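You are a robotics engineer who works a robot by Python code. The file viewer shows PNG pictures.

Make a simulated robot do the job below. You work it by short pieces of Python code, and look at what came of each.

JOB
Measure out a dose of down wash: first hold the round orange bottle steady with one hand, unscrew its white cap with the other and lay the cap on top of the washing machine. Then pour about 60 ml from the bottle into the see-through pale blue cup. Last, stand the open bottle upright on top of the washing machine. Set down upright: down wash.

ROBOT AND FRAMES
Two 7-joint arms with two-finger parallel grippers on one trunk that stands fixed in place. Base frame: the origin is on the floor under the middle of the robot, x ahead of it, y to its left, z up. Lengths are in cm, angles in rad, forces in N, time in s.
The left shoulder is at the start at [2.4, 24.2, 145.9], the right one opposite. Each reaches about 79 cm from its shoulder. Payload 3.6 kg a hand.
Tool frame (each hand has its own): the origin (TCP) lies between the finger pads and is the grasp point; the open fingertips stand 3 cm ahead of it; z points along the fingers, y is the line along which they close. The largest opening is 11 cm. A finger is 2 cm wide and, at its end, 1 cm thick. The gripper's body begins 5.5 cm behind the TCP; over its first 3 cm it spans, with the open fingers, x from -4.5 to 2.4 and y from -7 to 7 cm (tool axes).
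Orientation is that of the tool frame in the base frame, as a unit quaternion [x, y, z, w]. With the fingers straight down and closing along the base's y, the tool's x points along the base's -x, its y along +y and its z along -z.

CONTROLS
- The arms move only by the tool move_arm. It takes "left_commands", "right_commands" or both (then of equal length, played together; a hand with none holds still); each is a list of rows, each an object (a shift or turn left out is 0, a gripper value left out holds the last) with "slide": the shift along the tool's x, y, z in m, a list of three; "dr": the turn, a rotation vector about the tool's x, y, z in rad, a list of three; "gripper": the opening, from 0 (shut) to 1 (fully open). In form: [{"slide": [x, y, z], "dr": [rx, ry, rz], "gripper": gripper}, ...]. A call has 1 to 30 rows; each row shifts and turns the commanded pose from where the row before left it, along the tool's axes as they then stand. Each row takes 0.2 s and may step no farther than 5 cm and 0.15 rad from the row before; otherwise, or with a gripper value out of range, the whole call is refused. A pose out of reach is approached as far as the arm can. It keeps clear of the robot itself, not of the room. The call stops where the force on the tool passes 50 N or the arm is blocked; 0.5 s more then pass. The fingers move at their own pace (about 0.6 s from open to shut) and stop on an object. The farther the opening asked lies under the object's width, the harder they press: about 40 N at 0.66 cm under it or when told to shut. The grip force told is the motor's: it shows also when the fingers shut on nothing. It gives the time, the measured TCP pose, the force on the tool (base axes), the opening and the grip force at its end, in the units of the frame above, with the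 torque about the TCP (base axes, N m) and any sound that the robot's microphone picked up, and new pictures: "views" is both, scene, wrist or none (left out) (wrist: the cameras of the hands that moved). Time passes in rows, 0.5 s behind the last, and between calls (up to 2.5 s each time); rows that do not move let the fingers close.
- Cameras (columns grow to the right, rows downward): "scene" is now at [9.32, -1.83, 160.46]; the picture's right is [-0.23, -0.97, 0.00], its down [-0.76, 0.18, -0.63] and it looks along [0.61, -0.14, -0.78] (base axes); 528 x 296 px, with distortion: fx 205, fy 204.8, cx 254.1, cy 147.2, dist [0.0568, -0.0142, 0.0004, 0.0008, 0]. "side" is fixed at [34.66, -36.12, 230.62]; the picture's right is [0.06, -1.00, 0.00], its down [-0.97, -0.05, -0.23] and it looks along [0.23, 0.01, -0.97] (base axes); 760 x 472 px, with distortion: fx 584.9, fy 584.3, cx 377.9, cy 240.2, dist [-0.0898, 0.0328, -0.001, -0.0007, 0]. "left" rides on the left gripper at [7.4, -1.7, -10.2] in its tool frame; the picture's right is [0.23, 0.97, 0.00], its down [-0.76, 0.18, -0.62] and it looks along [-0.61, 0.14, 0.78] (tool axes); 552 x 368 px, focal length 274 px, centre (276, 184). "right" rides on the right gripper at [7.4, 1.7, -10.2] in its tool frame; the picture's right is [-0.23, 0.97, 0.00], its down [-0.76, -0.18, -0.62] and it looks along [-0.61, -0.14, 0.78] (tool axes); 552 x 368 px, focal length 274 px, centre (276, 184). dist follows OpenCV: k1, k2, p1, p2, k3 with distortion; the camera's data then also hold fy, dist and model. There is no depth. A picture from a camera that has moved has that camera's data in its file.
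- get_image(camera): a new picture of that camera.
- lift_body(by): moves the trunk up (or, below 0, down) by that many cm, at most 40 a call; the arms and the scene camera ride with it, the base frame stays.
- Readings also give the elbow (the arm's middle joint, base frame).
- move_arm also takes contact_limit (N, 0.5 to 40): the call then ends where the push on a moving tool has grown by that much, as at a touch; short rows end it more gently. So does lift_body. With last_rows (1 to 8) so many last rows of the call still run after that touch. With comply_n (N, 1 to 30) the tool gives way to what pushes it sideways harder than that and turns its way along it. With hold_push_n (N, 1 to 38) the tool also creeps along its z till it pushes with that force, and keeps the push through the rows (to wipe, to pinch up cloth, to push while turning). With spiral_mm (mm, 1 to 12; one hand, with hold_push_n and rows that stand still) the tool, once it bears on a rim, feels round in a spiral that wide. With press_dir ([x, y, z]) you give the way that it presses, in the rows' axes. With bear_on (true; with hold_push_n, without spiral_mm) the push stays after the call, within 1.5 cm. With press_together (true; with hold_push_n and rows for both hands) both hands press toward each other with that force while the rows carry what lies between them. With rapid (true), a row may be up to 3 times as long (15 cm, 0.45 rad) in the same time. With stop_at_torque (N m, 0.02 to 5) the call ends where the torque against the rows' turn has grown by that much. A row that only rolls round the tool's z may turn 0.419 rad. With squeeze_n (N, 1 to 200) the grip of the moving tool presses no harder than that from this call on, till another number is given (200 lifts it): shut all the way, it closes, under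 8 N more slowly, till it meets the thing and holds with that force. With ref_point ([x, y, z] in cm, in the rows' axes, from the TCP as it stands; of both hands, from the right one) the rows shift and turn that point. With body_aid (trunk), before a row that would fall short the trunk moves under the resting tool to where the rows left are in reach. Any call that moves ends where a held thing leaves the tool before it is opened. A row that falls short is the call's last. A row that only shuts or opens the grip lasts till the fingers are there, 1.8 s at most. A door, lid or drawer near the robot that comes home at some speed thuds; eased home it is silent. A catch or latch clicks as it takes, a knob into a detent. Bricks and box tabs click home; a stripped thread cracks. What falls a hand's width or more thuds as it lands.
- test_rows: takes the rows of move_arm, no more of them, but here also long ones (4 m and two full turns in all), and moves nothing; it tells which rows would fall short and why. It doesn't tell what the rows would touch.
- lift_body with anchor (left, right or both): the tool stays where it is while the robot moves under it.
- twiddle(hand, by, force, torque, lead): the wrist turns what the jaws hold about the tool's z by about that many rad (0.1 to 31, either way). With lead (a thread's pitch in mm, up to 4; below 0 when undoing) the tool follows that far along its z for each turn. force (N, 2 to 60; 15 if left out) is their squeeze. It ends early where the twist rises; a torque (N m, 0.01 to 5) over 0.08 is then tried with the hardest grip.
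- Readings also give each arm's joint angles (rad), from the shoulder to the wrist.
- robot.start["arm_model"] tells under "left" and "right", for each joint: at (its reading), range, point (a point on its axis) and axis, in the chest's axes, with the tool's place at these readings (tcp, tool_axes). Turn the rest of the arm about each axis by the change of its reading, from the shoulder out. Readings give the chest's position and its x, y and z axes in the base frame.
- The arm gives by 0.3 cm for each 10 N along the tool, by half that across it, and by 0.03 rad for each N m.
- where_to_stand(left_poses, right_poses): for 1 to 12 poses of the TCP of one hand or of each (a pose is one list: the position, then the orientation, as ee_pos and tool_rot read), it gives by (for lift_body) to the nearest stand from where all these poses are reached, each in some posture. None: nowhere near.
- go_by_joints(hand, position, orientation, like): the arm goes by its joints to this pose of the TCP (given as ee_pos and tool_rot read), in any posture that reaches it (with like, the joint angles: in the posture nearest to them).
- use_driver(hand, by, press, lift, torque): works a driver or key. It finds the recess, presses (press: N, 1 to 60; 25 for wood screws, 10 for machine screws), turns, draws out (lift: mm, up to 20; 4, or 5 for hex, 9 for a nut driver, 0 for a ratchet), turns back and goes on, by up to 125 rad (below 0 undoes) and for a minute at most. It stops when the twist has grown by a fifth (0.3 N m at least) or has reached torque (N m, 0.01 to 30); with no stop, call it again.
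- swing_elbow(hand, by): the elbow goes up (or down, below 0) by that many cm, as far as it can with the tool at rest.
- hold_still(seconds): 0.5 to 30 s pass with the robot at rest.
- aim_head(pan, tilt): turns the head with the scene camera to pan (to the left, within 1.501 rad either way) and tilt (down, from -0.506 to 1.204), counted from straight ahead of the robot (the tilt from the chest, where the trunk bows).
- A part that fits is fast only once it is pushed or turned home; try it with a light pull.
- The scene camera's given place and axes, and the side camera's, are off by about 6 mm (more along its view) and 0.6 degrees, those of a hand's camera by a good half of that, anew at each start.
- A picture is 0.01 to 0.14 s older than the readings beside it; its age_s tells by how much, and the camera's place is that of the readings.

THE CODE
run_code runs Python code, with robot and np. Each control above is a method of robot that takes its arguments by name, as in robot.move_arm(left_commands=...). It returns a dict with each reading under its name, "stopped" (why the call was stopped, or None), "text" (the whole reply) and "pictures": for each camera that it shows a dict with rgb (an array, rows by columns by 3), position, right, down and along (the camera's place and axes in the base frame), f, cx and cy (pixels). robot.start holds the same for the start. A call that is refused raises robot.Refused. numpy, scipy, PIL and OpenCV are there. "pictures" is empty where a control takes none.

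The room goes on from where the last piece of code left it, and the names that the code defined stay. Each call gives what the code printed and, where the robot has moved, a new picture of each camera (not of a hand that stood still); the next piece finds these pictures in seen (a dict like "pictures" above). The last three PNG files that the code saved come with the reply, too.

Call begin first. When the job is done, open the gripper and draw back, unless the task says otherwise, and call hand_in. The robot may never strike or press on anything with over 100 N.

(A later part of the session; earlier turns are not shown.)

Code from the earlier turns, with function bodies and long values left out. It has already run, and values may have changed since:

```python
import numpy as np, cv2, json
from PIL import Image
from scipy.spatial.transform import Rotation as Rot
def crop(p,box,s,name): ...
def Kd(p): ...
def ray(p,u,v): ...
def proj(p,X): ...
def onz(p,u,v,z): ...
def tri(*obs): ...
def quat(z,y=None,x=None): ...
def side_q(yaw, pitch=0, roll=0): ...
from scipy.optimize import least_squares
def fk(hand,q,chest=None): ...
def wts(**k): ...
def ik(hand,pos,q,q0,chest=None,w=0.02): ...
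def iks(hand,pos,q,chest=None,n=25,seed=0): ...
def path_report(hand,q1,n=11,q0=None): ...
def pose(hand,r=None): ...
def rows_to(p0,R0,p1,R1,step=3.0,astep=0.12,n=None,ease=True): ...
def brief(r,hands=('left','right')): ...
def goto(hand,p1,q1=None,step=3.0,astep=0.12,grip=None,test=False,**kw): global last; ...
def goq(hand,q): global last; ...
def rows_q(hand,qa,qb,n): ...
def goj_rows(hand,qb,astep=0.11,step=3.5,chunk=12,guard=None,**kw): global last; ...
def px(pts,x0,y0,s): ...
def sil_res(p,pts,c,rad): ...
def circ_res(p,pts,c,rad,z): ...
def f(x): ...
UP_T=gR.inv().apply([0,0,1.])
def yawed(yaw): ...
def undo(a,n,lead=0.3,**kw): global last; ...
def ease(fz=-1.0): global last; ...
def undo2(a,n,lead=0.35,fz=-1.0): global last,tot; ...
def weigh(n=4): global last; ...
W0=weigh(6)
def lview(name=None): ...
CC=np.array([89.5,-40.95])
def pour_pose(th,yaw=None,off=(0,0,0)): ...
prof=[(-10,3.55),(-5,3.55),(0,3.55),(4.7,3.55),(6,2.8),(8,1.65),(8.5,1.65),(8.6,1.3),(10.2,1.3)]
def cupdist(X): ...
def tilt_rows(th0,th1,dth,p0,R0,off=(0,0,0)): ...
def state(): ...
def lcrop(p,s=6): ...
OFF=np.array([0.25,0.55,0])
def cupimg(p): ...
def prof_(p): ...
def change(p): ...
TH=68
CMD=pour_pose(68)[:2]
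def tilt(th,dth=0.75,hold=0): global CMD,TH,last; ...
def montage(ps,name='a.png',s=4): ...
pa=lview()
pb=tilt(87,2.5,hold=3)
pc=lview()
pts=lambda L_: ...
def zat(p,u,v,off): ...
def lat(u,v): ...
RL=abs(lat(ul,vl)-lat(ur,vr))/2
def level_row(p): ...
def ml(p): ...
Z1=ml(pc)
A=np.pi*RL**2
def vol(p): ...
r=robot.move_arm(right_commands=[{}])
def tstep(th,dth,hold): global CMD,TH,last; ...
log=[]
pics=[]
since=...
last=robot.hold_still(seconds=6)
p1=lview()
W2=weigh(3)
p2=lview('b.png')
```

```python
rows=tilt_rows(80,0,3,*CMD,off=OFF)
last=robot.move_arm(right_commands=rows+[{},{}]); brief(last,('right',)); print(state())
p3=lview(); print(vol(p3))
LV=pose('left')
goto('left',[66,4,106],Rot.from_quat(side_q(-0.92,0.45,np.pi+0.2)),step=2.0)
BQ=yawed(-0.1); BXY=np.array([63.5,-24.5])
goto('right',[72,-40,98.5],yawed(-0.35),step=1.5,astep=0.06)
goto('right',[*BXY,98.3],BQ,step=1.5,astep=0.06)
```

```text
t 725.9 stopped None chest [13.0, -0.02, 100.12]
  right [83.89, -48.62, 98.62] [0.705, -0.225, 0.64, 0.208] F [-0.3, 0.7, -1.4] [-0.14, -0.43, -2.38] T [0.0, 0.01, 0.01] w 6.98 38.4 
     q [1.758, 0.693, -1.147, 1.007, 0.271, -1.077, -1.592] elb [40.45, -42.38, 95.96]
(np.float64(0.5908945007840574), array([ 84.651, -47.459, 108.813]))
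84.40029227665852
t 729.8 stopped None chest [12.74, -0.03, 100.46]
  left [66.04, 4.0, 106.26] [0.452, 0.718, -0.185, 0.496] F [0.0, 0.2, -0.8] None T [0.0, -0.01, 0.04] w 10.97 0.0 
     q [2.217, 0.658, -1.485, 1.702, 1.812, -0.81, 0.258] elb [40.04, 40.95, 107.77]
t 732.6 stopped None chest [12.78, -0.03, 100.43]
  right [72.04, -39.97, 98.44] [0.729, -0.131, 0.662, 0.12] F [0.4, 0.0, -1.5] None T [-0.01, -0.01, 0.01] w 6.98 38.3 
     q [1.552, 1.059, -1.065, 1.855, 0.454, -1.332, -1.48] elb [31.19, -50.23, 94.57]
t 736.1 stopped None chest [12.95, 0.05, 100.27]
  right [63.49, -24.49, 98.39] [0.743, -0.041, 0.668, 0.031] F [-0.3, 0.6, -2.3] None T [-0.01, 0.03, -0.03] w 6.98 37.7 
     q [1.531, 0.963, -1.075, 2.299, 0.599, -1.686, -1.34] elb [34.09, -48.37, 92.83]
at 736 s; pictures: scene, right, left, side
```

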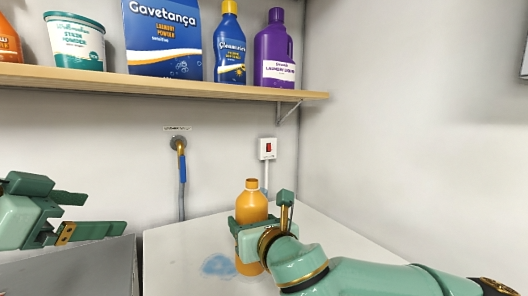

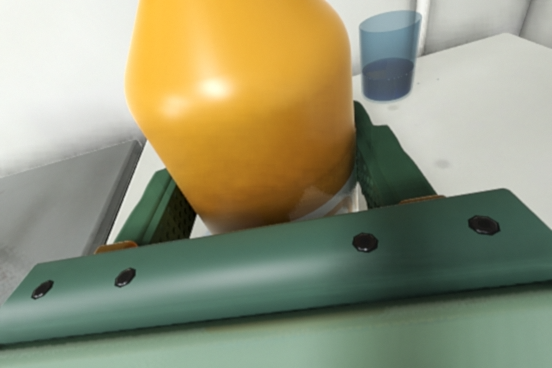

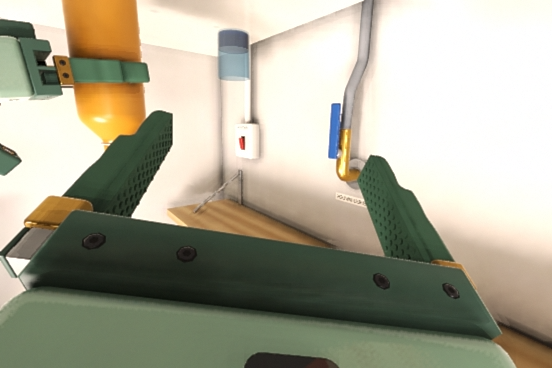

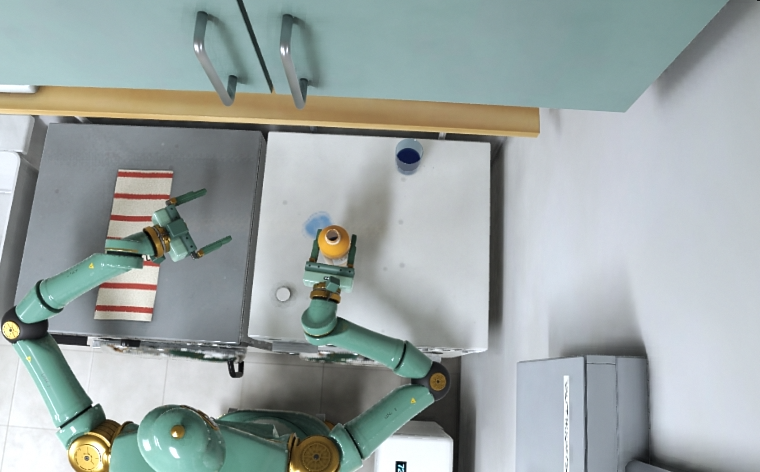

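```python
last=robot.swing_elbow(hand='right',by=6); brief(last,('right',))
goto('right',[*BXY,95.9],BQ,step=1.0)
goto('right',[*BXY,94.9],BQ,step=0.15,contact_limit=2.0)
for i in range(4):
    last=robot.hold_still(seconds=1); print(last['right_ee_pos'],last['right_mean force'])
    if last['right_mean force'][2]>-0.5: break
    last=robot.move_arm(right_commands=[{'slide':list(-UP_T*0.0007)},{}])
BPOSE=pose('right'); print(state())
```

```text
t 737.3 stopped None chest [13.0, -0.04, 100.01]
  right [63.58, -24.53, 98.34] [0.743, -0.041, 0.667, 0.031] F [-0.1, 0.0, -1.8] None T [0.0, 0.01, 0.03] w 6.98 38.0 
     q [1.937, 1.026, -1.529, 2.302, 0.637, -1.653, -1.115] elb [33.59, -49.29, 99.36]
t 739.0 stopped None chest [12.96, -0.03, 100.02]
  right [63.63, -24.4, 95.83] [0.738, -0.037, 0.673, 0.033] F [-0.1, 0.6, -2.8] None T [-0.01, -0.01, 0.03] w 6.98 38.3 
     q [1.869, 1.021, -1.559, 2.302, 0.531, -1.653, -1.079] elb [33.89, -49.23, 97.92]
t 740.9 stopped stopped in row 7 (right hand): the force on the tool changed by as much as was asked; the commanded pose now lies on the row's line, as far along as the tool got chest [12.96, -0.03, 100.02]
  right [63.38, -24.55, 95.31] [0.74, -0.039, 0.67, 0.033] F [1.1, -0.1, -1.1] None T [-0.06, -0.01, 0.0] w 6.98 38.1 
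     q [1.859, 1.025, -1.56, 2.304, 0.525, -1.649, -1.075] elb [33.35, -49.48, 97.52]
[63.37, -24.53, 95.31] [-0.29, -0.41, -0.93]
[63.37, -24.53, 95.31] [-0.08, -0.21, -1.01]
[63.31, -24.39, 95.23] [0.05, -0.42, 2.3]
(np.float64(0.2180033138292375), array([ 63.411, -23.069, 105.431]))
at 745 s; pictures: scene, right, side
```

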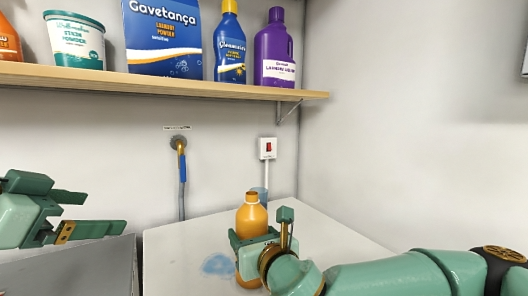

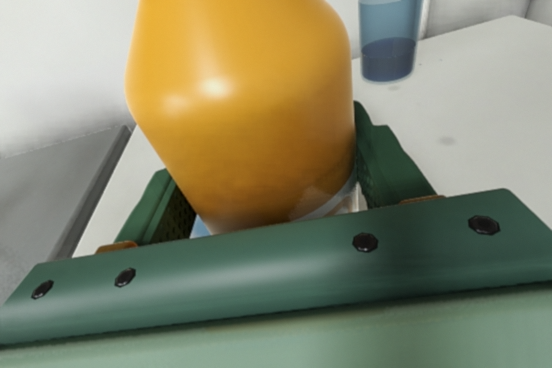

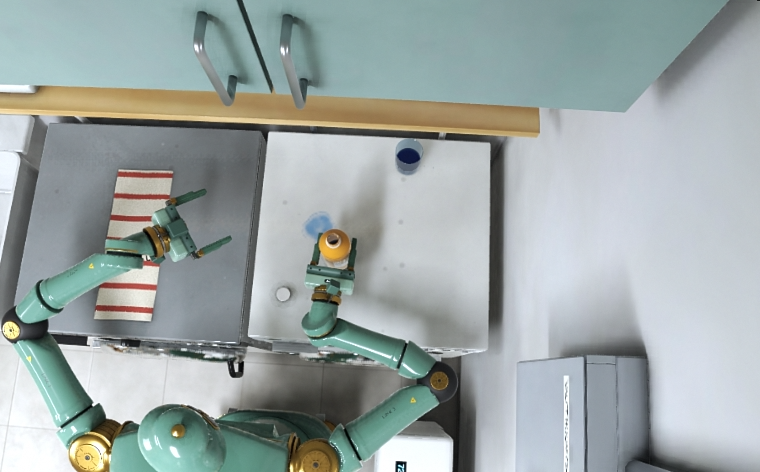

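```python
last=robot.move_arm(right_commands=[{'gripper':0.66},{'gripper':0.72},{'gripper':0.85},{'gripper':1.0},{}]); brief(last,('right',))
p,R=pose('right'); h=np.array([np.cos(-0.1),np.sin(-0.1),0])
goto('right',p-3*h+[0,0,0.5],BQ,step=1.0)
goto('right',p-3*h+[0,0,15],BQ,step=2.0)
CQ=Rot.from_quat(side_q(-0.2,0.25)); cz=CQ.as_matrix()[:,2]; CG=np.r_[CC,90.8]
print(ik('right',CG,CQ.as_quat(),last['right_joint angles'],w=0.05))
r=goto('right',[66,-39,109],CQ,step=2.0)
```

```text
t 747.1 stopped None chest [13.04, 0.01, 100.06]
  right [63.4, -24.25, 95.25] [0.741, -0.037, 0.67, 0.034] F [-0.7, -0.5, -0.6] [0.11, -0.19, -0.29] T [0.03, 0.01, -0.01] w 10.99 0.0 
     q [1.857, 1.023, -1.56, 2.306, 0.525, -1.656, -1.075] elb [33.51, -49.05, 97.78]
t 748.8 stopped None chest [13.03, 0.01, 100.06]
  right [60.47, -24.18, 95.74] [0.741, -0.041, 0.67, 0.033] F [0.7, 0.1, -0.4] None T [0.0, 0.05, 0.01] w 10.99 0.0 
     q [1.841, 1.052, -1.532, 2.417, 0.583, -1.77, -1.031] elb [32.84, -49.79, 97.78]
t 751.5 stopped None chest [13.04, -0.03, 99.82]
  right [60.34, -24.08, 110.21] [0.74, -0.042, 0.67, 0.034] F [0.2, 0.2, 0.3] None T [0.02, 0.02, -0.03] w 10.99 0.0 
     q [2.173, 0.995, -1.319, 2.311, 1.093, -1.827, -1.232] elb [33.49, -48.86, 104.23]
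(array([ 1.899,  0.573, -1.633,  0.721,  0.629, -0.441, -1.877]), np.float64(0.00093382918440108))
t 754.3 stopped None chest [12.96, -0.01, 100.05]
  right [66.09, -38.89, 109.06] [0.786, -0.078, 0.61, 0.06] F [-0.6, 0.5, -0.4] None T [0.0, 0.03, -0.02] w 10.99 0.0 
     q [2.108, 1.223, -1.286, 1.981, 1.112, -1.386, -1.726] elb [27.86, -52.62, 102.61]
at 754 s; pictures: scene, right, side
```

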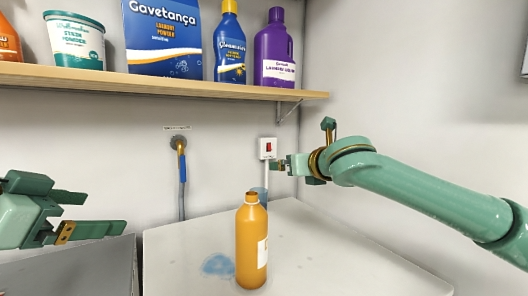

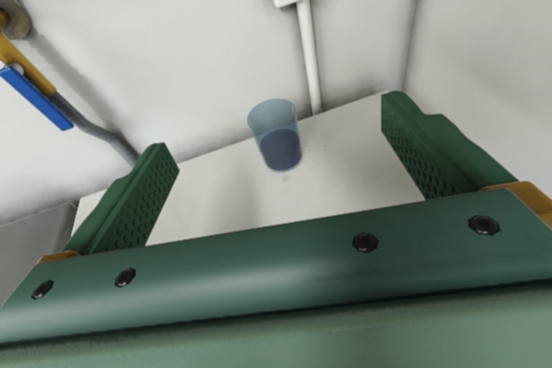

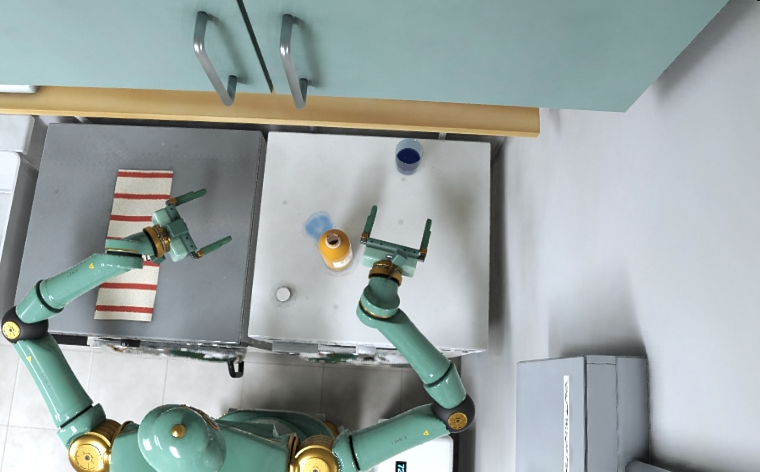

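```python
goto('right',[76,-39.5,98],CQ,step=2.0)
r=goto('right',CG-8*cz,CQ,step=1.5,views='wrist'); K1=robot.get_image(camera='right')['pictures']['right']
crop(K1,(190,0,380,220),5,'a.png')
```

```text
t 757.0 stopped None chest [13.02, 0.07, 100.04]
  right [76.04, -39.51, 97.99] [0.786, -0.078, 0.61, 0.06] F [-0.1, 0.4, -0.1] None T [-0.03, 0.0, 0.0] w 10.99 0.1 
     q [1.895, 1.052, -1.405, 1.665, 0.71, -1.033, -1.684] elb [32.64, -49.78, 99.39]
t 759.1 stopped None chest [13.03, 0.07, 100.04]
  right [81.81, -39.44, 92.79] [0.786, -0.078, 0.61, 0.06] F [-0.1, -0.1, -0.5] None T [0.0, -0.04, -0.02] w 10.99 0.1 
     q [1.81, 0.881, -1.422, 1.365, 0.55, -0.841, -1.693] elb [36.96, -46.46, 96.64]
at 759 s; pictures: scene, right, side, a.png
```

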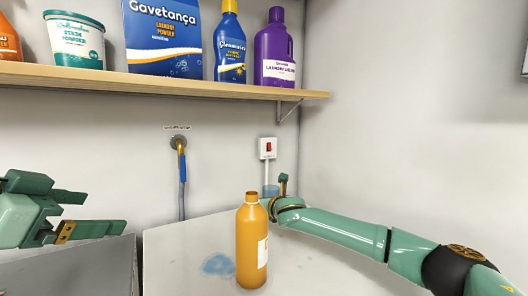

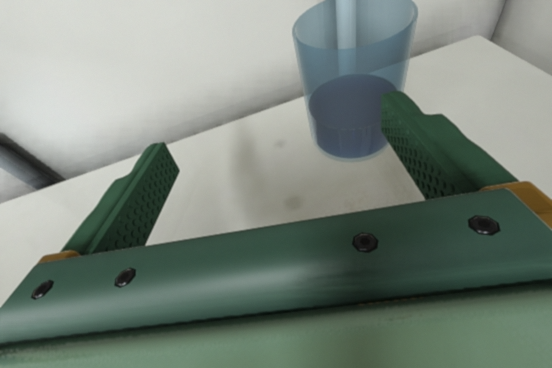

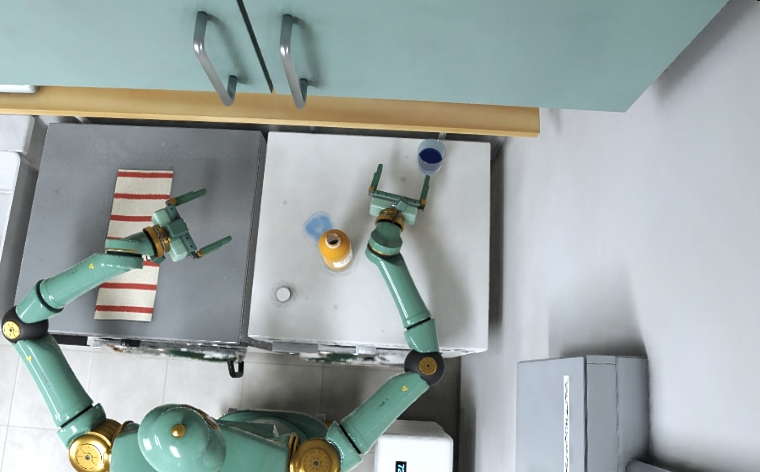

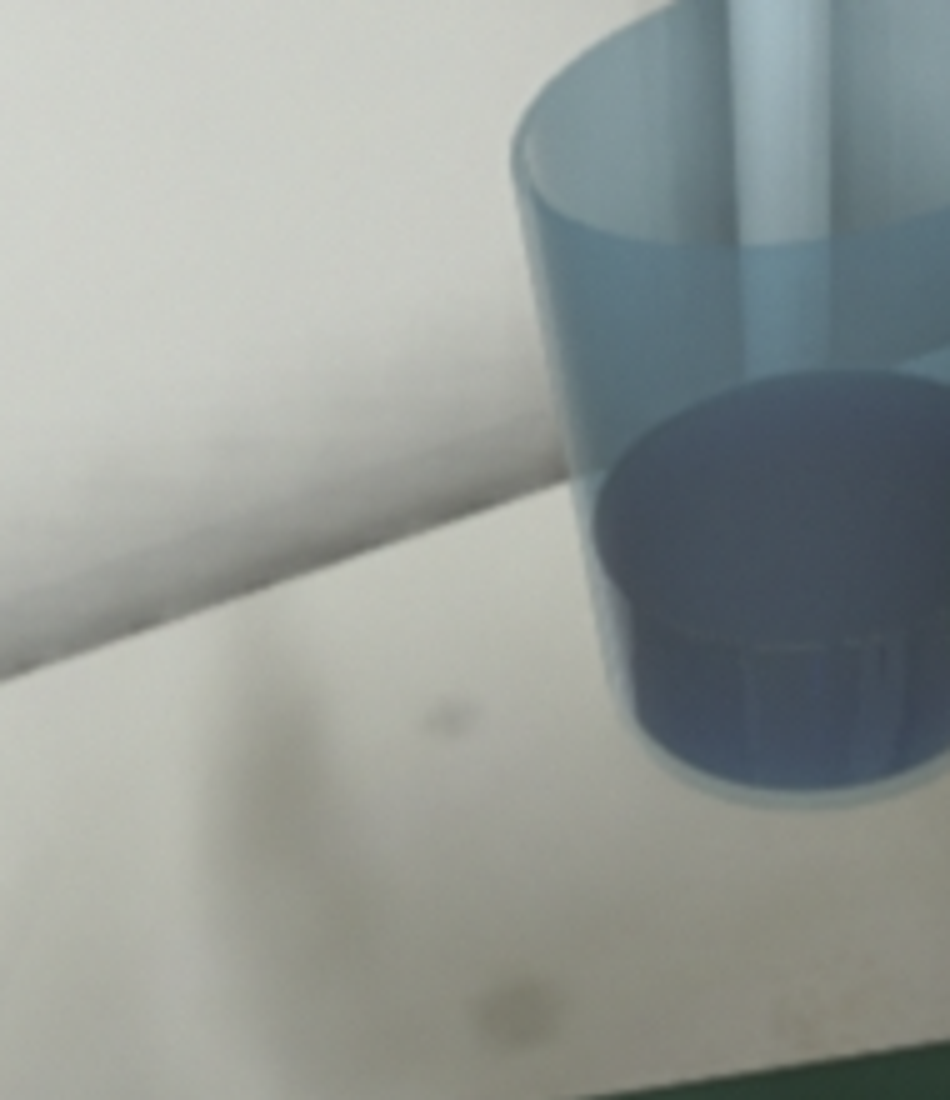

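```python
print(last['text'])
S1=seen['side']
last=robot.hold_still(seconds=3)
S2=robot.get_image(camera='side')['pictures']['side']; K1=robot.get_image(camera='right')['pictures']['right']
Image.fromarray(np.hstack([np.array(Image.fromarray(s_['rgb']).crop((360,125,470,215)).resize((770,630),Image.BICUBIC)) for s_ in (S1,S2)])).save('b.png')
crop(K1,(270,0,450,180),6,'a.png')
```

```text
clock: 759.1
left_ee_pos: [65.92, 4.1, 106.16]
left_tool_rot: [0.451, 0.719, -0.184, 0.496]
left_ft_force: [0.2, 0.0, -0.1]
left_torque: [-0.03, -0.03, 0.02]
left_width: 10.97
left_grip_force: 0.1
left_joint angles: [2.231, 0.658, -1.48, 1.703, 1.82, -0.822, 0.265]
left_elbow: [40.24, 40.94, 107.14]
right_ee_pos: [81.81, -39.44, 92.79]
right_tool_rot: [0.786, -0.078, 0.61, 0.06]
right_ft_force: [-0.1, -0.1, -0.5]
right_torque: [0.0, -0.04, -0.02]
right_width: 10.99
right_grip_force: 0.1
right_joint angles: [1.81, 0.881, -1.422, 1.365, 0.55, -0.841, -1.693]
right_elbow: [36.96, -46.46, 96.64]
right joints allow a turn about the tool's z of: [6.283, -2.094]
trunk travel left (down, up): [-11.4, 64.9]
chest position: [13.03, 0.07, 100.04]
chest axes: [[0.9327, 0.0, -0.3606], [0.0, 1.0, 0.0001], [0.3606, -0.0001, 0.9327]]
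head pan, tilt: [-0.501, 0.15]
stops so far: 1
at 763 s; pictures: scene, side, b.png, a.png
```

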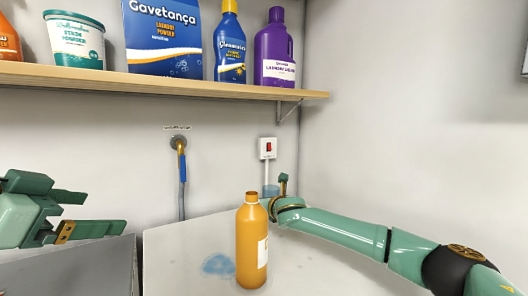

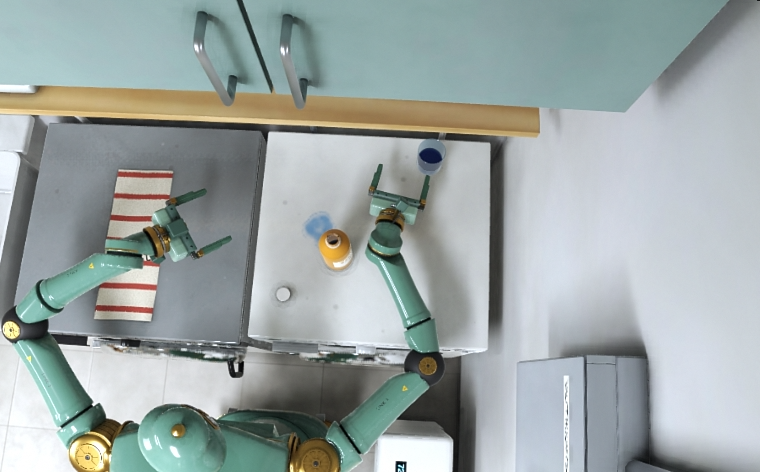

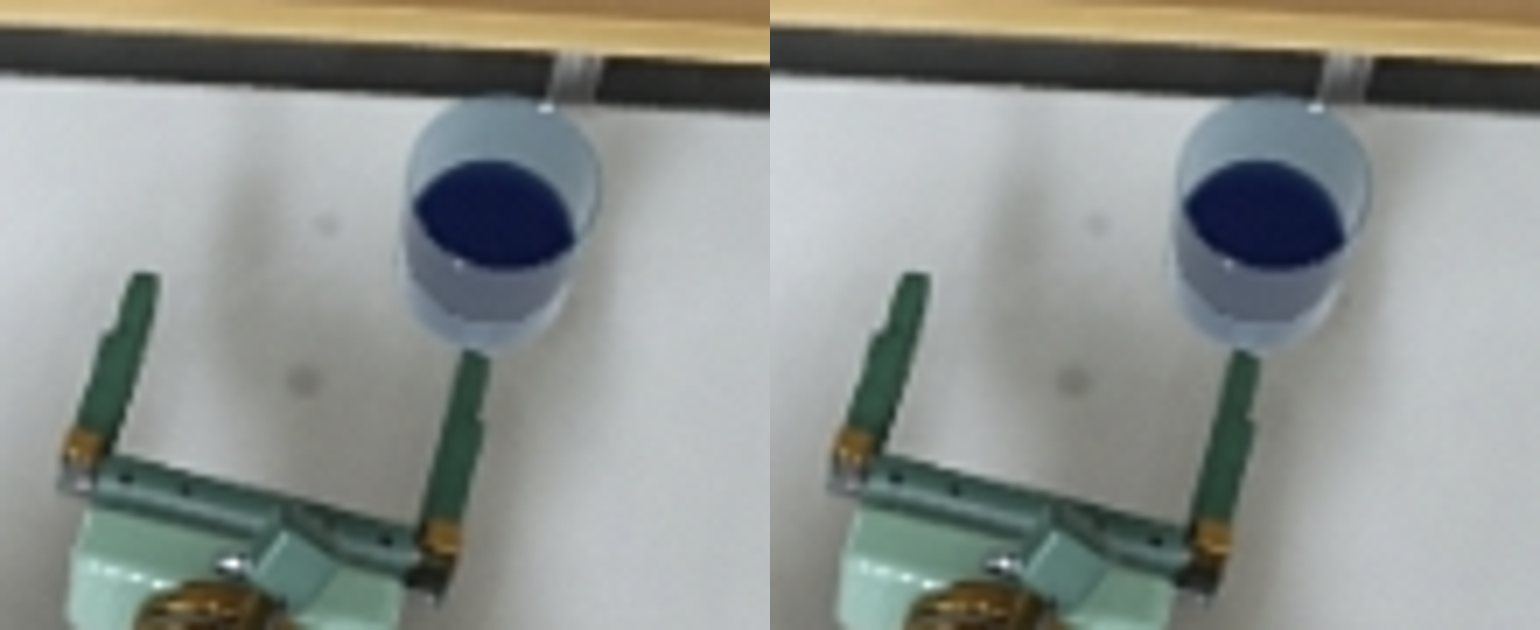

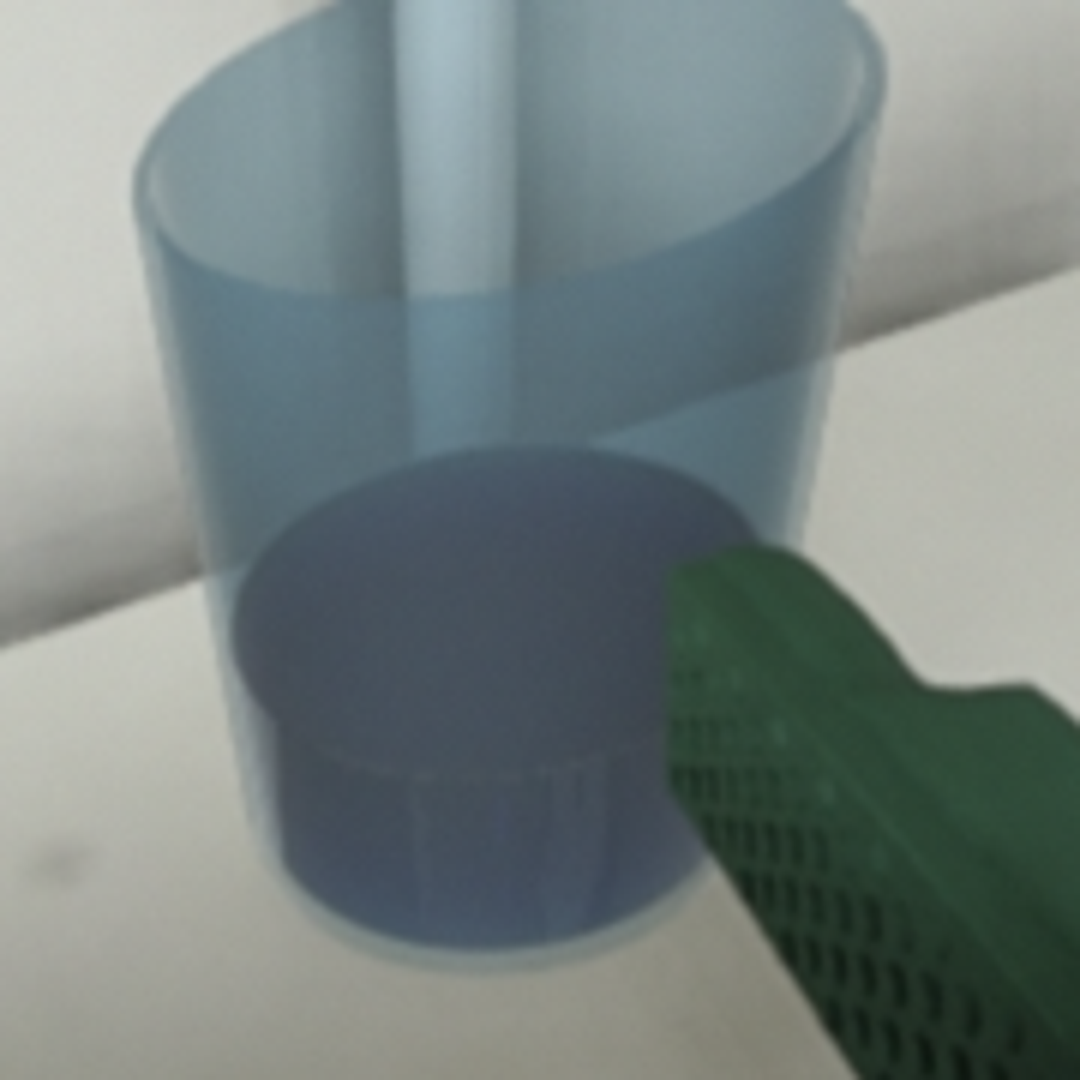

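```python
k_rim=px([(134,195),(165,115),(230,55),(300,16),(850,8),(886,75),(260,283),(400,298),(560,283),(720,228)],270,0,6)
k_top=px([(233,625),(270,545),(350,483),(450,452),(540,444),(650,462),(730,505),(265,708),(380,767),(480,778),(580,765)],270,0,6)
k_lb=px([(290,880),(360,928),(470,950),(580,932),(670,885)],270,0,6)
k_b=px([(310,925),(390,963),(480,974),(580,957),(680,905)],270,0,6)
def f(x): return np.r_[circ_res(K1,k_rim,x[:2],x[2],x[3]),circ_res(K1,k_top,x[:2],x[4],x[5]),circ_res(K1,k_lb,x[:2],x[6],x[7]),circ_res(K1,k_b,x[:2],x[8],85.35),3*(x[6]-x[4]+0.03),3*(x[8]-x[2]+0.1)]
s=least_squares(f,[89.8,-46.3,3.4,94.5,3.1,88.6,3.1,85.8,3.3]);print(s.x,s.fun.std(),'ml',np.pi*s.x[4]*s.x[6]*(s.x[5]-s.x[7]))
CC2=s.x[:2].copy()
CQ=Rot.from_quat(side_q(-0.3,0.25)); cz=CQ.as_matrix()[:,2]; CG=np.r_[CC2,90.8]
print(ik('right',CG,CQ.as_quat(),last['right_joint angles'],w=0.05))
goto('right',CG-9*cz,CQ,step=1.0)
K2=robot.get_image(camera='right')['pictures']['right']; crop(K2,(190,0,370,180),6,'a.png')
goto('right',CG,CQ,test=True)
```

```text
[ 90.071 -46.582   3.507  94.622   3.265  88.739   3.255  85.73    3.358] 0.4621168273199818 ml 100.47811142702037
(array([ 1.852,  0.419, -1.427,  0.276,  0.881, -0.294, -2.407]), np.float64(0.006370193042761139))
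t 765.2 stopped None chest [13.02, 0.07, 100.04]
  right [81.68, -44.11, 93.08] [0.781, -0.117, 0.606, 0.093] F [0.0, -0.4, 0.5] None T [0.01, 0.01, -0.01] w 10.99 0.0 
     q [1.806, 0.901, -1.407, 1.299, 0.545, -0.862, -1.684] elb [36.23, -46.82, 97.09]
every row is in reach
at 765 s; pictures: scene, right, side, a.png
```

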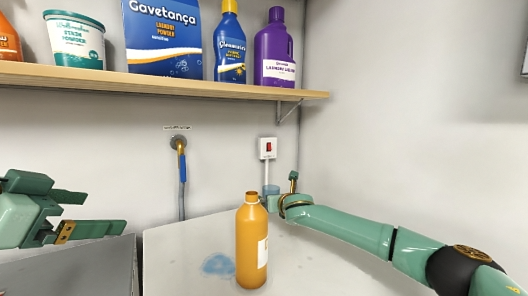

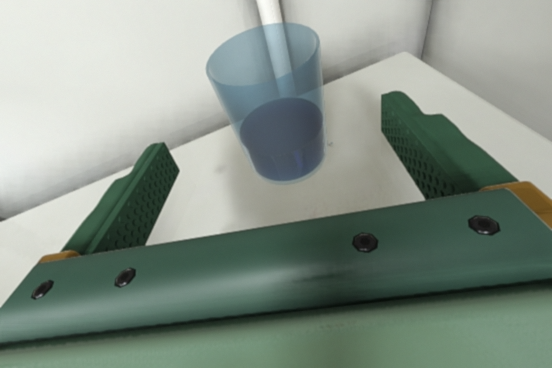

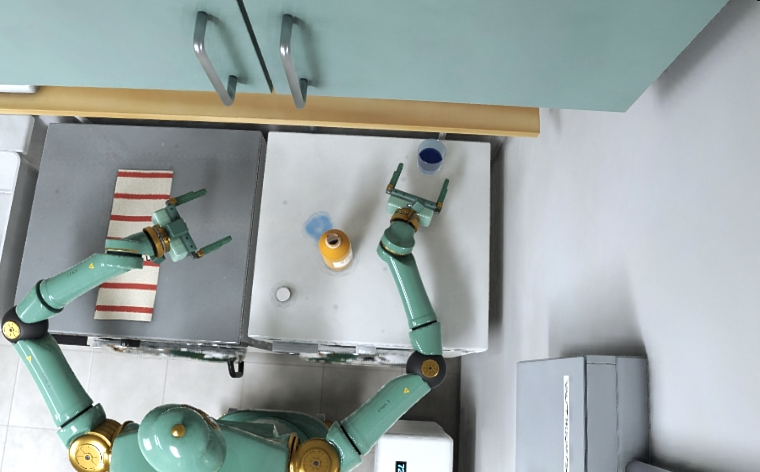

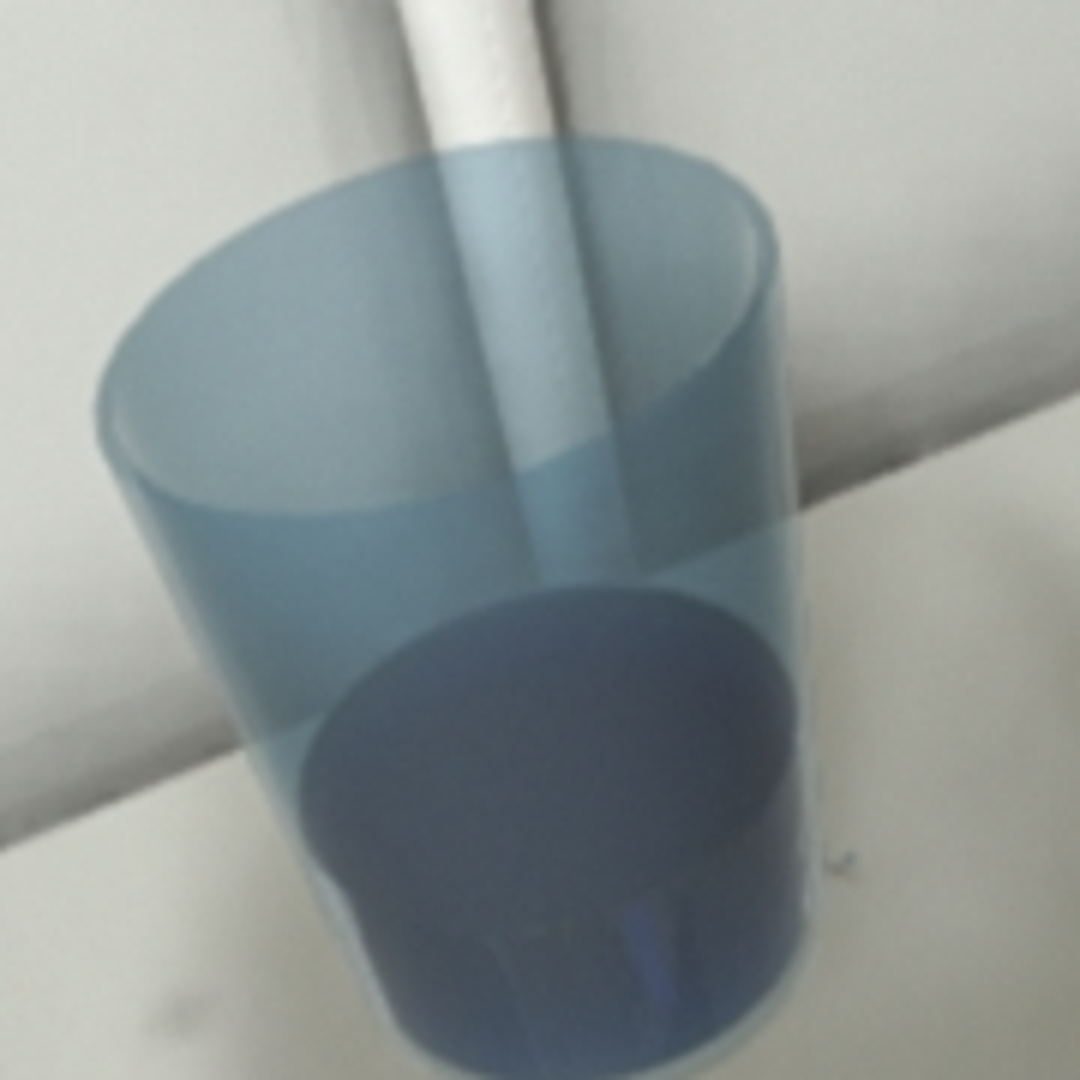

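```python
last=robot.lift_body(by=-3,anchor='both'); brief(last)
if last['right_elbow'][2]<97:
    last=robot.swing_elbow(hand='right',by=3); brief(last,('right',))
goto('right',CG-4*cz,CQ,step=1.0,contact_limit=3)
K3=robot.get_image(camera='right')['pictures']['right']
if not last['stopped']: goto('right',CG,CQ,step=0.7,contact_limit=3)
```

```text
t 766.4 stopped None chest [14.35, 0.04, 97.44]
  left [65.91, 4.09, 106.16] [0.451, 0.719, -0.184, 0.496] F [0.6, -0.5, -0.2] None T [-0.04, 0.0, 0.0] w 10.97 0.0 
     q [2.32, 0.658, -1.452, 1.709, 1.871, -0.885, 0.3] elb [41.07, 41.21, 105.99]
  right [81.72, -44.05, 93.0] [0.781, -0.117, 0.607, 0.093] F [-0.9, -0.6, -0.8] None T [0.02, 0.0, -0.01] w 10.99 0.1 
     q [1.901, 0.946, -1.408, 1.377, 0.625, -0.927, -1.714] elb [36.62, -47.77, 95.9]
t 767.4 stopped None chest [14.46, -0.07, 96.97]
  right [81.73, -44.07, 93.0] [0.781, -0.118, 0.607, 0.093] F [-0.4, -0.9, 0.2] None T [0.0, 0.0, 0.03] w 10.99 0.1 
     q [2.082, 0.953, -1.674, 1.384, 0.641, -0.885, -1.59] elb [36.36, -47.86, 97.52]
t 770.0 stopped None chest [14.43, -0.07, 96.98]
  right [86.36, -45.3, 91.73] [0.781, -0.116, 0.607, 0.092] F [0.8, -0.2, 0.6] None T [-0.01, 0.02, 0.01] w 10.99 0.0 
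     q [2.049, 0.796, -1.688, 1.058, 0.642, -0.684, -1.707] elb [40.12, -44.58, 97.28]
t 772.3 stopped None chest [14.44, -0.07, 96.98]
  right [90.15, -46.85, 90.92] [0.78, -0.121, 0.606, 0.094] F [-0.5, 0.2, -0.6] None T [0.01, 0.06, 0.04] w 10.99 0.1 
     q [2.026, 0.6, -1.742, 0.642, 0.787, -0.447, -1.939] elb [43.46, -39.55, 97.15]
at 772 s; pictures: scene, right, side
```

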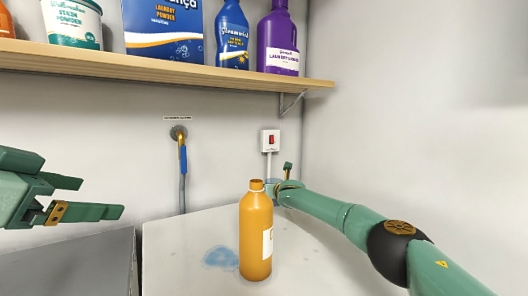

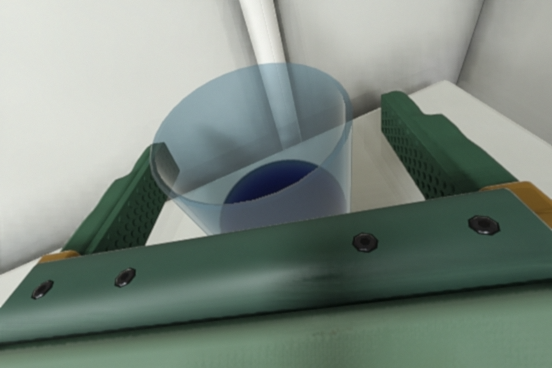

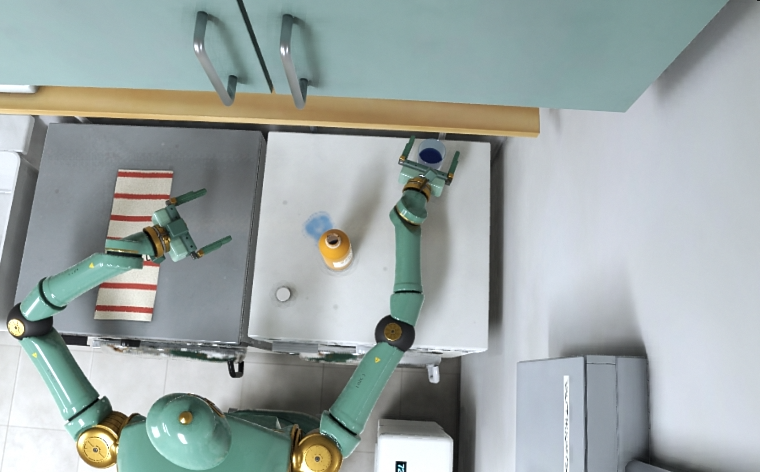

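```python
last=robot.move_arm(right_commands=[{'gripper':0.72},{}]); 
last=robot.move_arm(right_commands=[{'gripper':0.0}]+[{}]*6,squeeze_n=7); brief(last,('right',))
last=robot.move_arm(right_commands=[{'gripper':0.0}]+[{}]*3,squeeze_n=14); brief(last,('right',))
cp,cR=pose('right'); CUP_UP=cR.inv().apply([0,0,1.]); print(cp,CUP_UP)
K4=robot.get_image(camera='right')['pictures']['right']; crop(K4,(130,40,380,250),5,'a.png')
goto('right',cp+[-1.5,0.5,3],cR,step=0.8)
C0=weigh(4)
```

```text
t 776.9 stopped None chest [14.44, -0.06, 96.98]
  right [90.19, -46.84, 90.89] [0.78, -0.118, 0.607, 0.093] F [0.3, -0.1, 0.7] [0.27, -0.09, 0.17] T [-0.02, 0.02, 0.02] w 6.89 8.7 
     q [2.026, 0.599, -1.742, 0.639, 0.785, -0.443, -1.943] elb [43.79, -39.5, 96.66]
t 778.5 stopped None chest [14.43, -0.07, 96.98]
  right [90.29, -46.81, 90.81] [0.78, -0.118, 0.607, 0.093] F [-0.1, 0.3, -0.6] [-0.08, -0.08, 0.31] T [0.0, -0.02, 0.05] w 6.85 15.2 
     q [2.026, 0.593, -1.742, 0.63, 0.792, -0.442, -1.951] elb [43.68, -39.34, 96.99]
[ 90.29 -46.81  90.81] [ 0.969  0.002 -0.245]
t 780.8 stopped None chest [14.45, -0.07, 96.98]
  right [88.6, -46.18, 93.79] [0.781, -0.118, 0.607, 0.093] F [0.1, 0.6, -1.1] None T [0.0, 0.03, 0.01] w 6.85 15.6 
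     q [2.086, 0.691, -1.717, 0.836, 0.784, -0.581, -1.892] elb [41.99, -41.94, 98.56]
Fz [-1.25 -1.19 -1.22 -1.25] mean [ 0.005  0.018 -1.228]
at 901 s; pictures: scene, right, side, a.png
```

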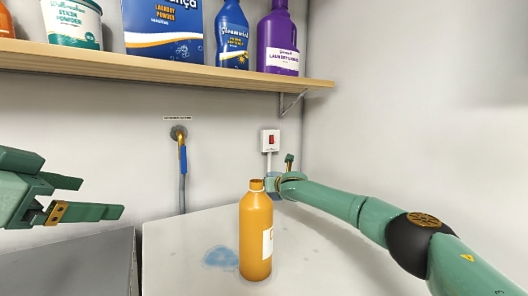

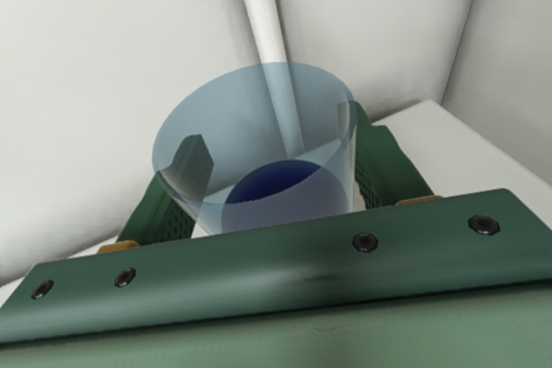

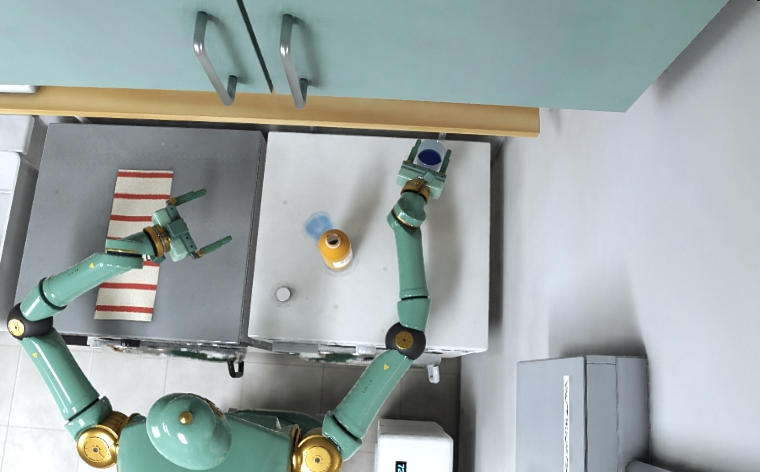

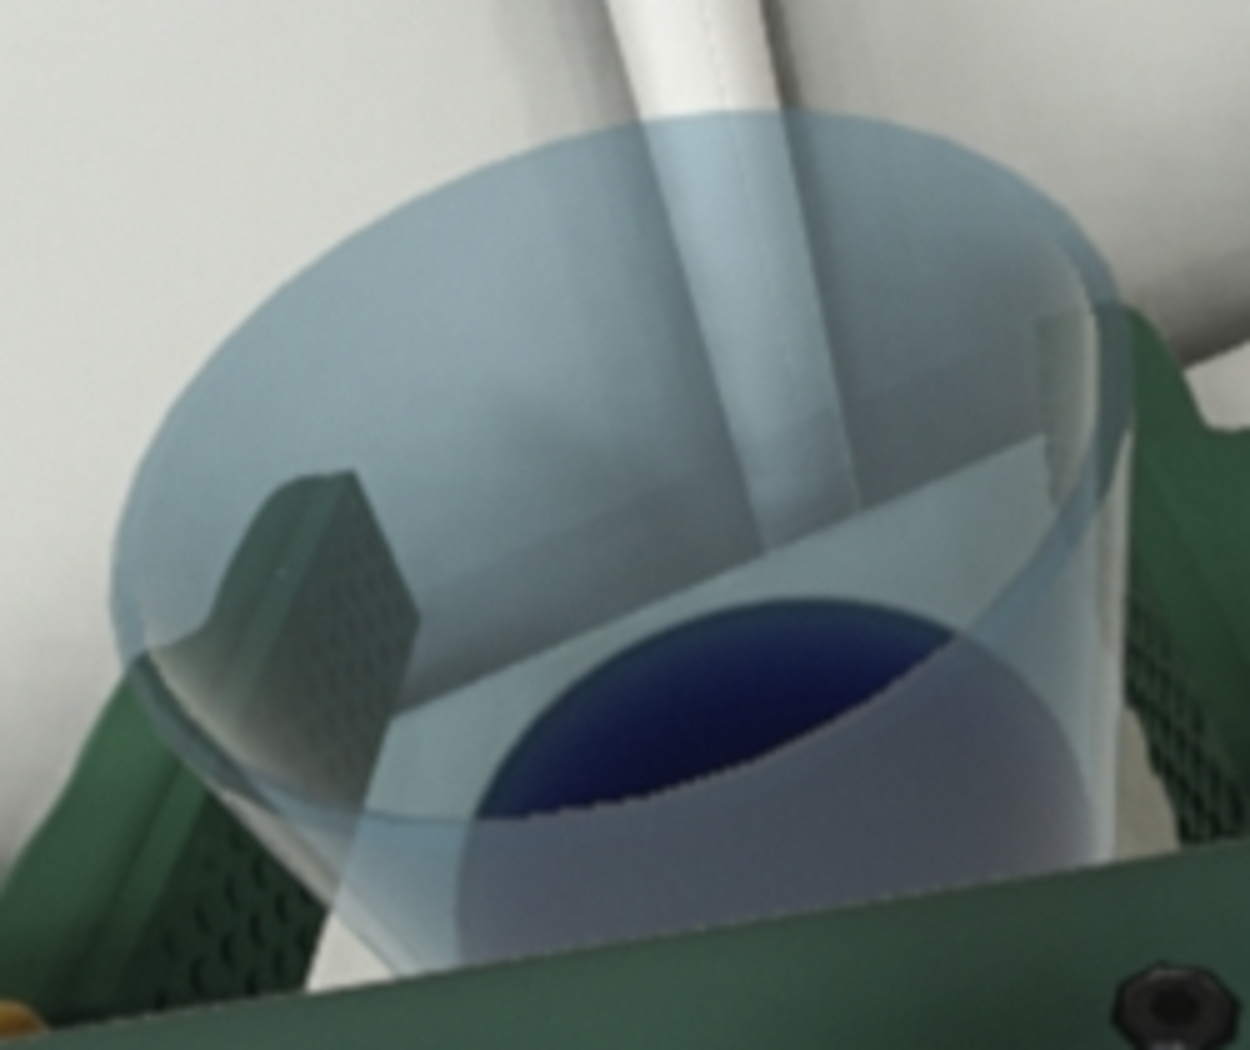

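```python
k4=px([(110,590),(135,470),(210,352),(330,248),(480,168),(640,120),(760,108),(900,126),(1020,180),(1105,270),(1135,380)],130,40,5)
k4in=px([(520,818),(640,800),(760,760),(880,695)],130,40,5)
k4l=px([(458,900),(480,810),(560,705),(680,625),(810,597),(940,630),(1040,712),(1085,800)],130,40,5)
k2=px([(95,412),(130,325),(220,238),(330,182),(450,148),(580,134),(690,157),(755,205),(779,260)],190,0,6)
k2l=px([(298,800),(335,705),(420,635),(520,596),(620,585),(720,612),(785,675)],190,0,6)
def f(x): return np.r_[circ_res(K4,k4,x[:2],x[2],x[3]),circ_res(K4,k4in,x[:2],x[2]-0.19,x[3]),circ_res(K4,k4l,x[:2],x[4],x[5]),circ_res(K2,k2,x[6:8],x[2],x[3]),circ_res(K2,k2l,x[6:8],x[4],x[5]),circ_res(K1,k_rim[:6],x[6:8],x[2],x[3]),circ_res(K1,k_top,x[6:8],x[4],x[5]),circ_res(K1,k_lb,x[6:8],x[4]-0.07,x[8]),5*(x[:2]-x[6:8])]
s=least_squares(f,[90.1,-46.6,3.5,94.5,3.2,88.6,90.1,-46.6,85.7]);print(s.x,s.fun.std(),'ml',np.pi*(s.x[4]-.035)**2*(s.x[5]-s.x[8]))
RIM_T=cR.inv().apply(np.r_[s.x[:2],s.x[3]]-cp); print('rim centre in tool',RIM_T)
def veq(th,r0=3.12,r1=3.32,H=8.85,head=0):
    zs=np.linspace(0,H,400); r=r0+(r1-r0)*zs/H; t=np.radians(th)
    # horizontal plane through lip: points (u toward lip, z): height = z cos t - u sin t
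    u0=(zs*np.cos(t)-(H*np.cos(t)-r1*np.sin(t)+head))/np.sin(t); c=np.clip(u0/r,-1,1)
    return np.trapezoid(r**2*(np.arccos(c)-c*np.sqrt(1-c*c)),zs)
for th in range(58,80,2): print(th,round(veq(th),1),round(veq(th,head=0.15),1))
```

```text
[ 89.701 -46.498   3.529  94.72    3.16   89.063  89.604 -46.415  86.087] 0.8940227488850623 ml 91.29940687684392
rim centre in tool [ 3.63  -0.116 -1.595]
58 115.5 124.0
60 104.7 113.1
62 94.1 102.3
64 83.9 91.9
66 74.1 81.8
68 64.6 72.1
70 55.6 62.8
72 47.0 53.9
74 39.0 45.5
76 31.4 37.6
78 24.4 30.1
at 901 s; pictures: none, as the robot has not moved
```

```python
M=np.array([63.38,-24.33,105.45]); CY=-0.1
ce1=np.array([0,1,0.]); ce1-=CUP_UP*(ce1@CUP_UP); ce1/=np.linalg.norm(ce1); ce2=np.cross(CUP_UP,ce1)
RIMC=RIM_T.copy(); RIMC[1]=0; CLIP_T=RIMC-3.5*ce1
ch_=np.array([np.cos(CY),np.sin(CY),0]); cd_=np.array([-np.sin(CY),np.cos(CY),0])
def cup_pose(th,off=(0,0,0)):
    R=Rot.from_rotvec(-np.radians(th)*ch_)*Rot.from_rotvec([0,0,CY+0.3])*cR
    z=np.interp(th,[0,30,45,55,60,90],[4.5,4.5,3.2,1.7,1.4,1.2]); b=np.interp(th,[0,30,45,55,90],[8,4,1.2,0.3,0.3])
    lip=M+[0,0,z]-b*cd_+np.array(off); return lip-R.apply(CLIP_T),R,lip
CP=np.array([RIMC-CUP_UP*s_+(3.52-0.024*s_)*(np.cos(a)*ce1+np.sin(a)*ce2) for s_ in np.linspace(0,9.3,40) for a in np.linspace(0,2*np.pi,48,endpoint=False)])
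FP=np.array([[x,sg*y,z] for sg in(-1,1) for x in(-1,0,1) for y in (3.45,4.2,5.0) for z in np.linspace(-5.5,3,10)]+[[x,y,z] for x in np.linspace(-4.5,2.4,6) for y in np.linspace(-7,7,15) for z in(-5.5,-8.5)])
prz=np.linspace(-20.2,0,200); prr=np.interp(prz+10.2,*zip(*prof))
def botdist(X):
    rho=np.linalg.norm(X[:,:2]-M[:2],axis=1); return np.hypot(np.maximum(rho[:,None]-prr[None],0),(X[:,2]-M[2])[:,None]-prz[None]).min()
q=np.array([2.0,1.1,-1.4,2.0,0.9,-1.4,-1.3])
for th in [0,15,30,45,55,60,65,72]:
    p,R,lip=cup_pose(th); q,e=ik('right',p,R.as_quat(),q,w=0.05)
    print(th,p.round(1),'q',q.round(2),'e %.2f'%e,'elb',fk('right',q)[2][3].round(0),'cup %.2f hand %.2f'%(botdist(p+R.apply(CP)),botdist(p+R.apply(FP))))
LQ2=Rot.from_quat(side_q(-1.62,0.45,np.pi+0.2))
print(ik('left',[64.5,-9,108],LQ2.as_quat(),last['left_joint angles'],w=0.05))
goto('left',[64.5,-9,108],LQ2,test=True)
```

```text
0 [ 62.9 -35.8 106. ] q [ 2.19  1.31 -1.27  2.17  1.2  -1.41 -1.7 ] e 0.00 elb [ 27. -54.  99.] cup 4.71 hand 4.80
15 [ 63.  -34.7 107.1] q [ 2.24  1.24 -1.3   2.17  1.21 -1.56 -1.85] e 0.00 elb [ 29. -53. 100.] cup 5.16 hand 4.23
30 [ 63.1 -33.3 108.3] q [ 2.29  1.16 -1.33  2.17  1.22 -1.7  -1.99] e 0.00 elb [ 30. -52. 101.] cup 4.63 hand 3.10
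45 [ 63.4 -30.8 108.4] q [ 2.31  1.06 -1.39  2.18  1.19 -1.85 -2.09] e 0.00 elb [ 33. -50. 102.] cup 2.23 hand 0.82
55 [ 63.5 -29.9 107.8] q [ 2.32  1.03 -1.43  2.2   1.15 -1.91 -2.17] e 0.00 elb [ 34. -49. 103.] cup 0.85 hand 0.40
60 [ 63.5 -29.8 107.9] q [ 2.32  1.02 -1.45  2.2   1.14 -1.92 -2.23] e 0.00 elb [ 34. -49. 103.] cup 0.74 hand 0.54
65 [ 63.5 -29.7 108.3] q [ 2.33  1.01 -1.46  2.2   1.13 -1.93 -2.3 ] e 0.00 elb [ 34. -49. 103.] cup 0.83 hand 0.78
72 [ 63.5 -29.5 108.9] q [ 2.35  1.   -1.48  2.2   1.11 -1.95 -2.4 ] e 0.00 elb [ 34. -49. 103.] cup 0.96 hand 1.07
(array([ 2.131,  0.125, -1.056,  1.003,  2.525, -1.435, -0.469]), np.float64(0.0004416033618709323))
every row is in reach
at 901 s; pictures: scene, side
```

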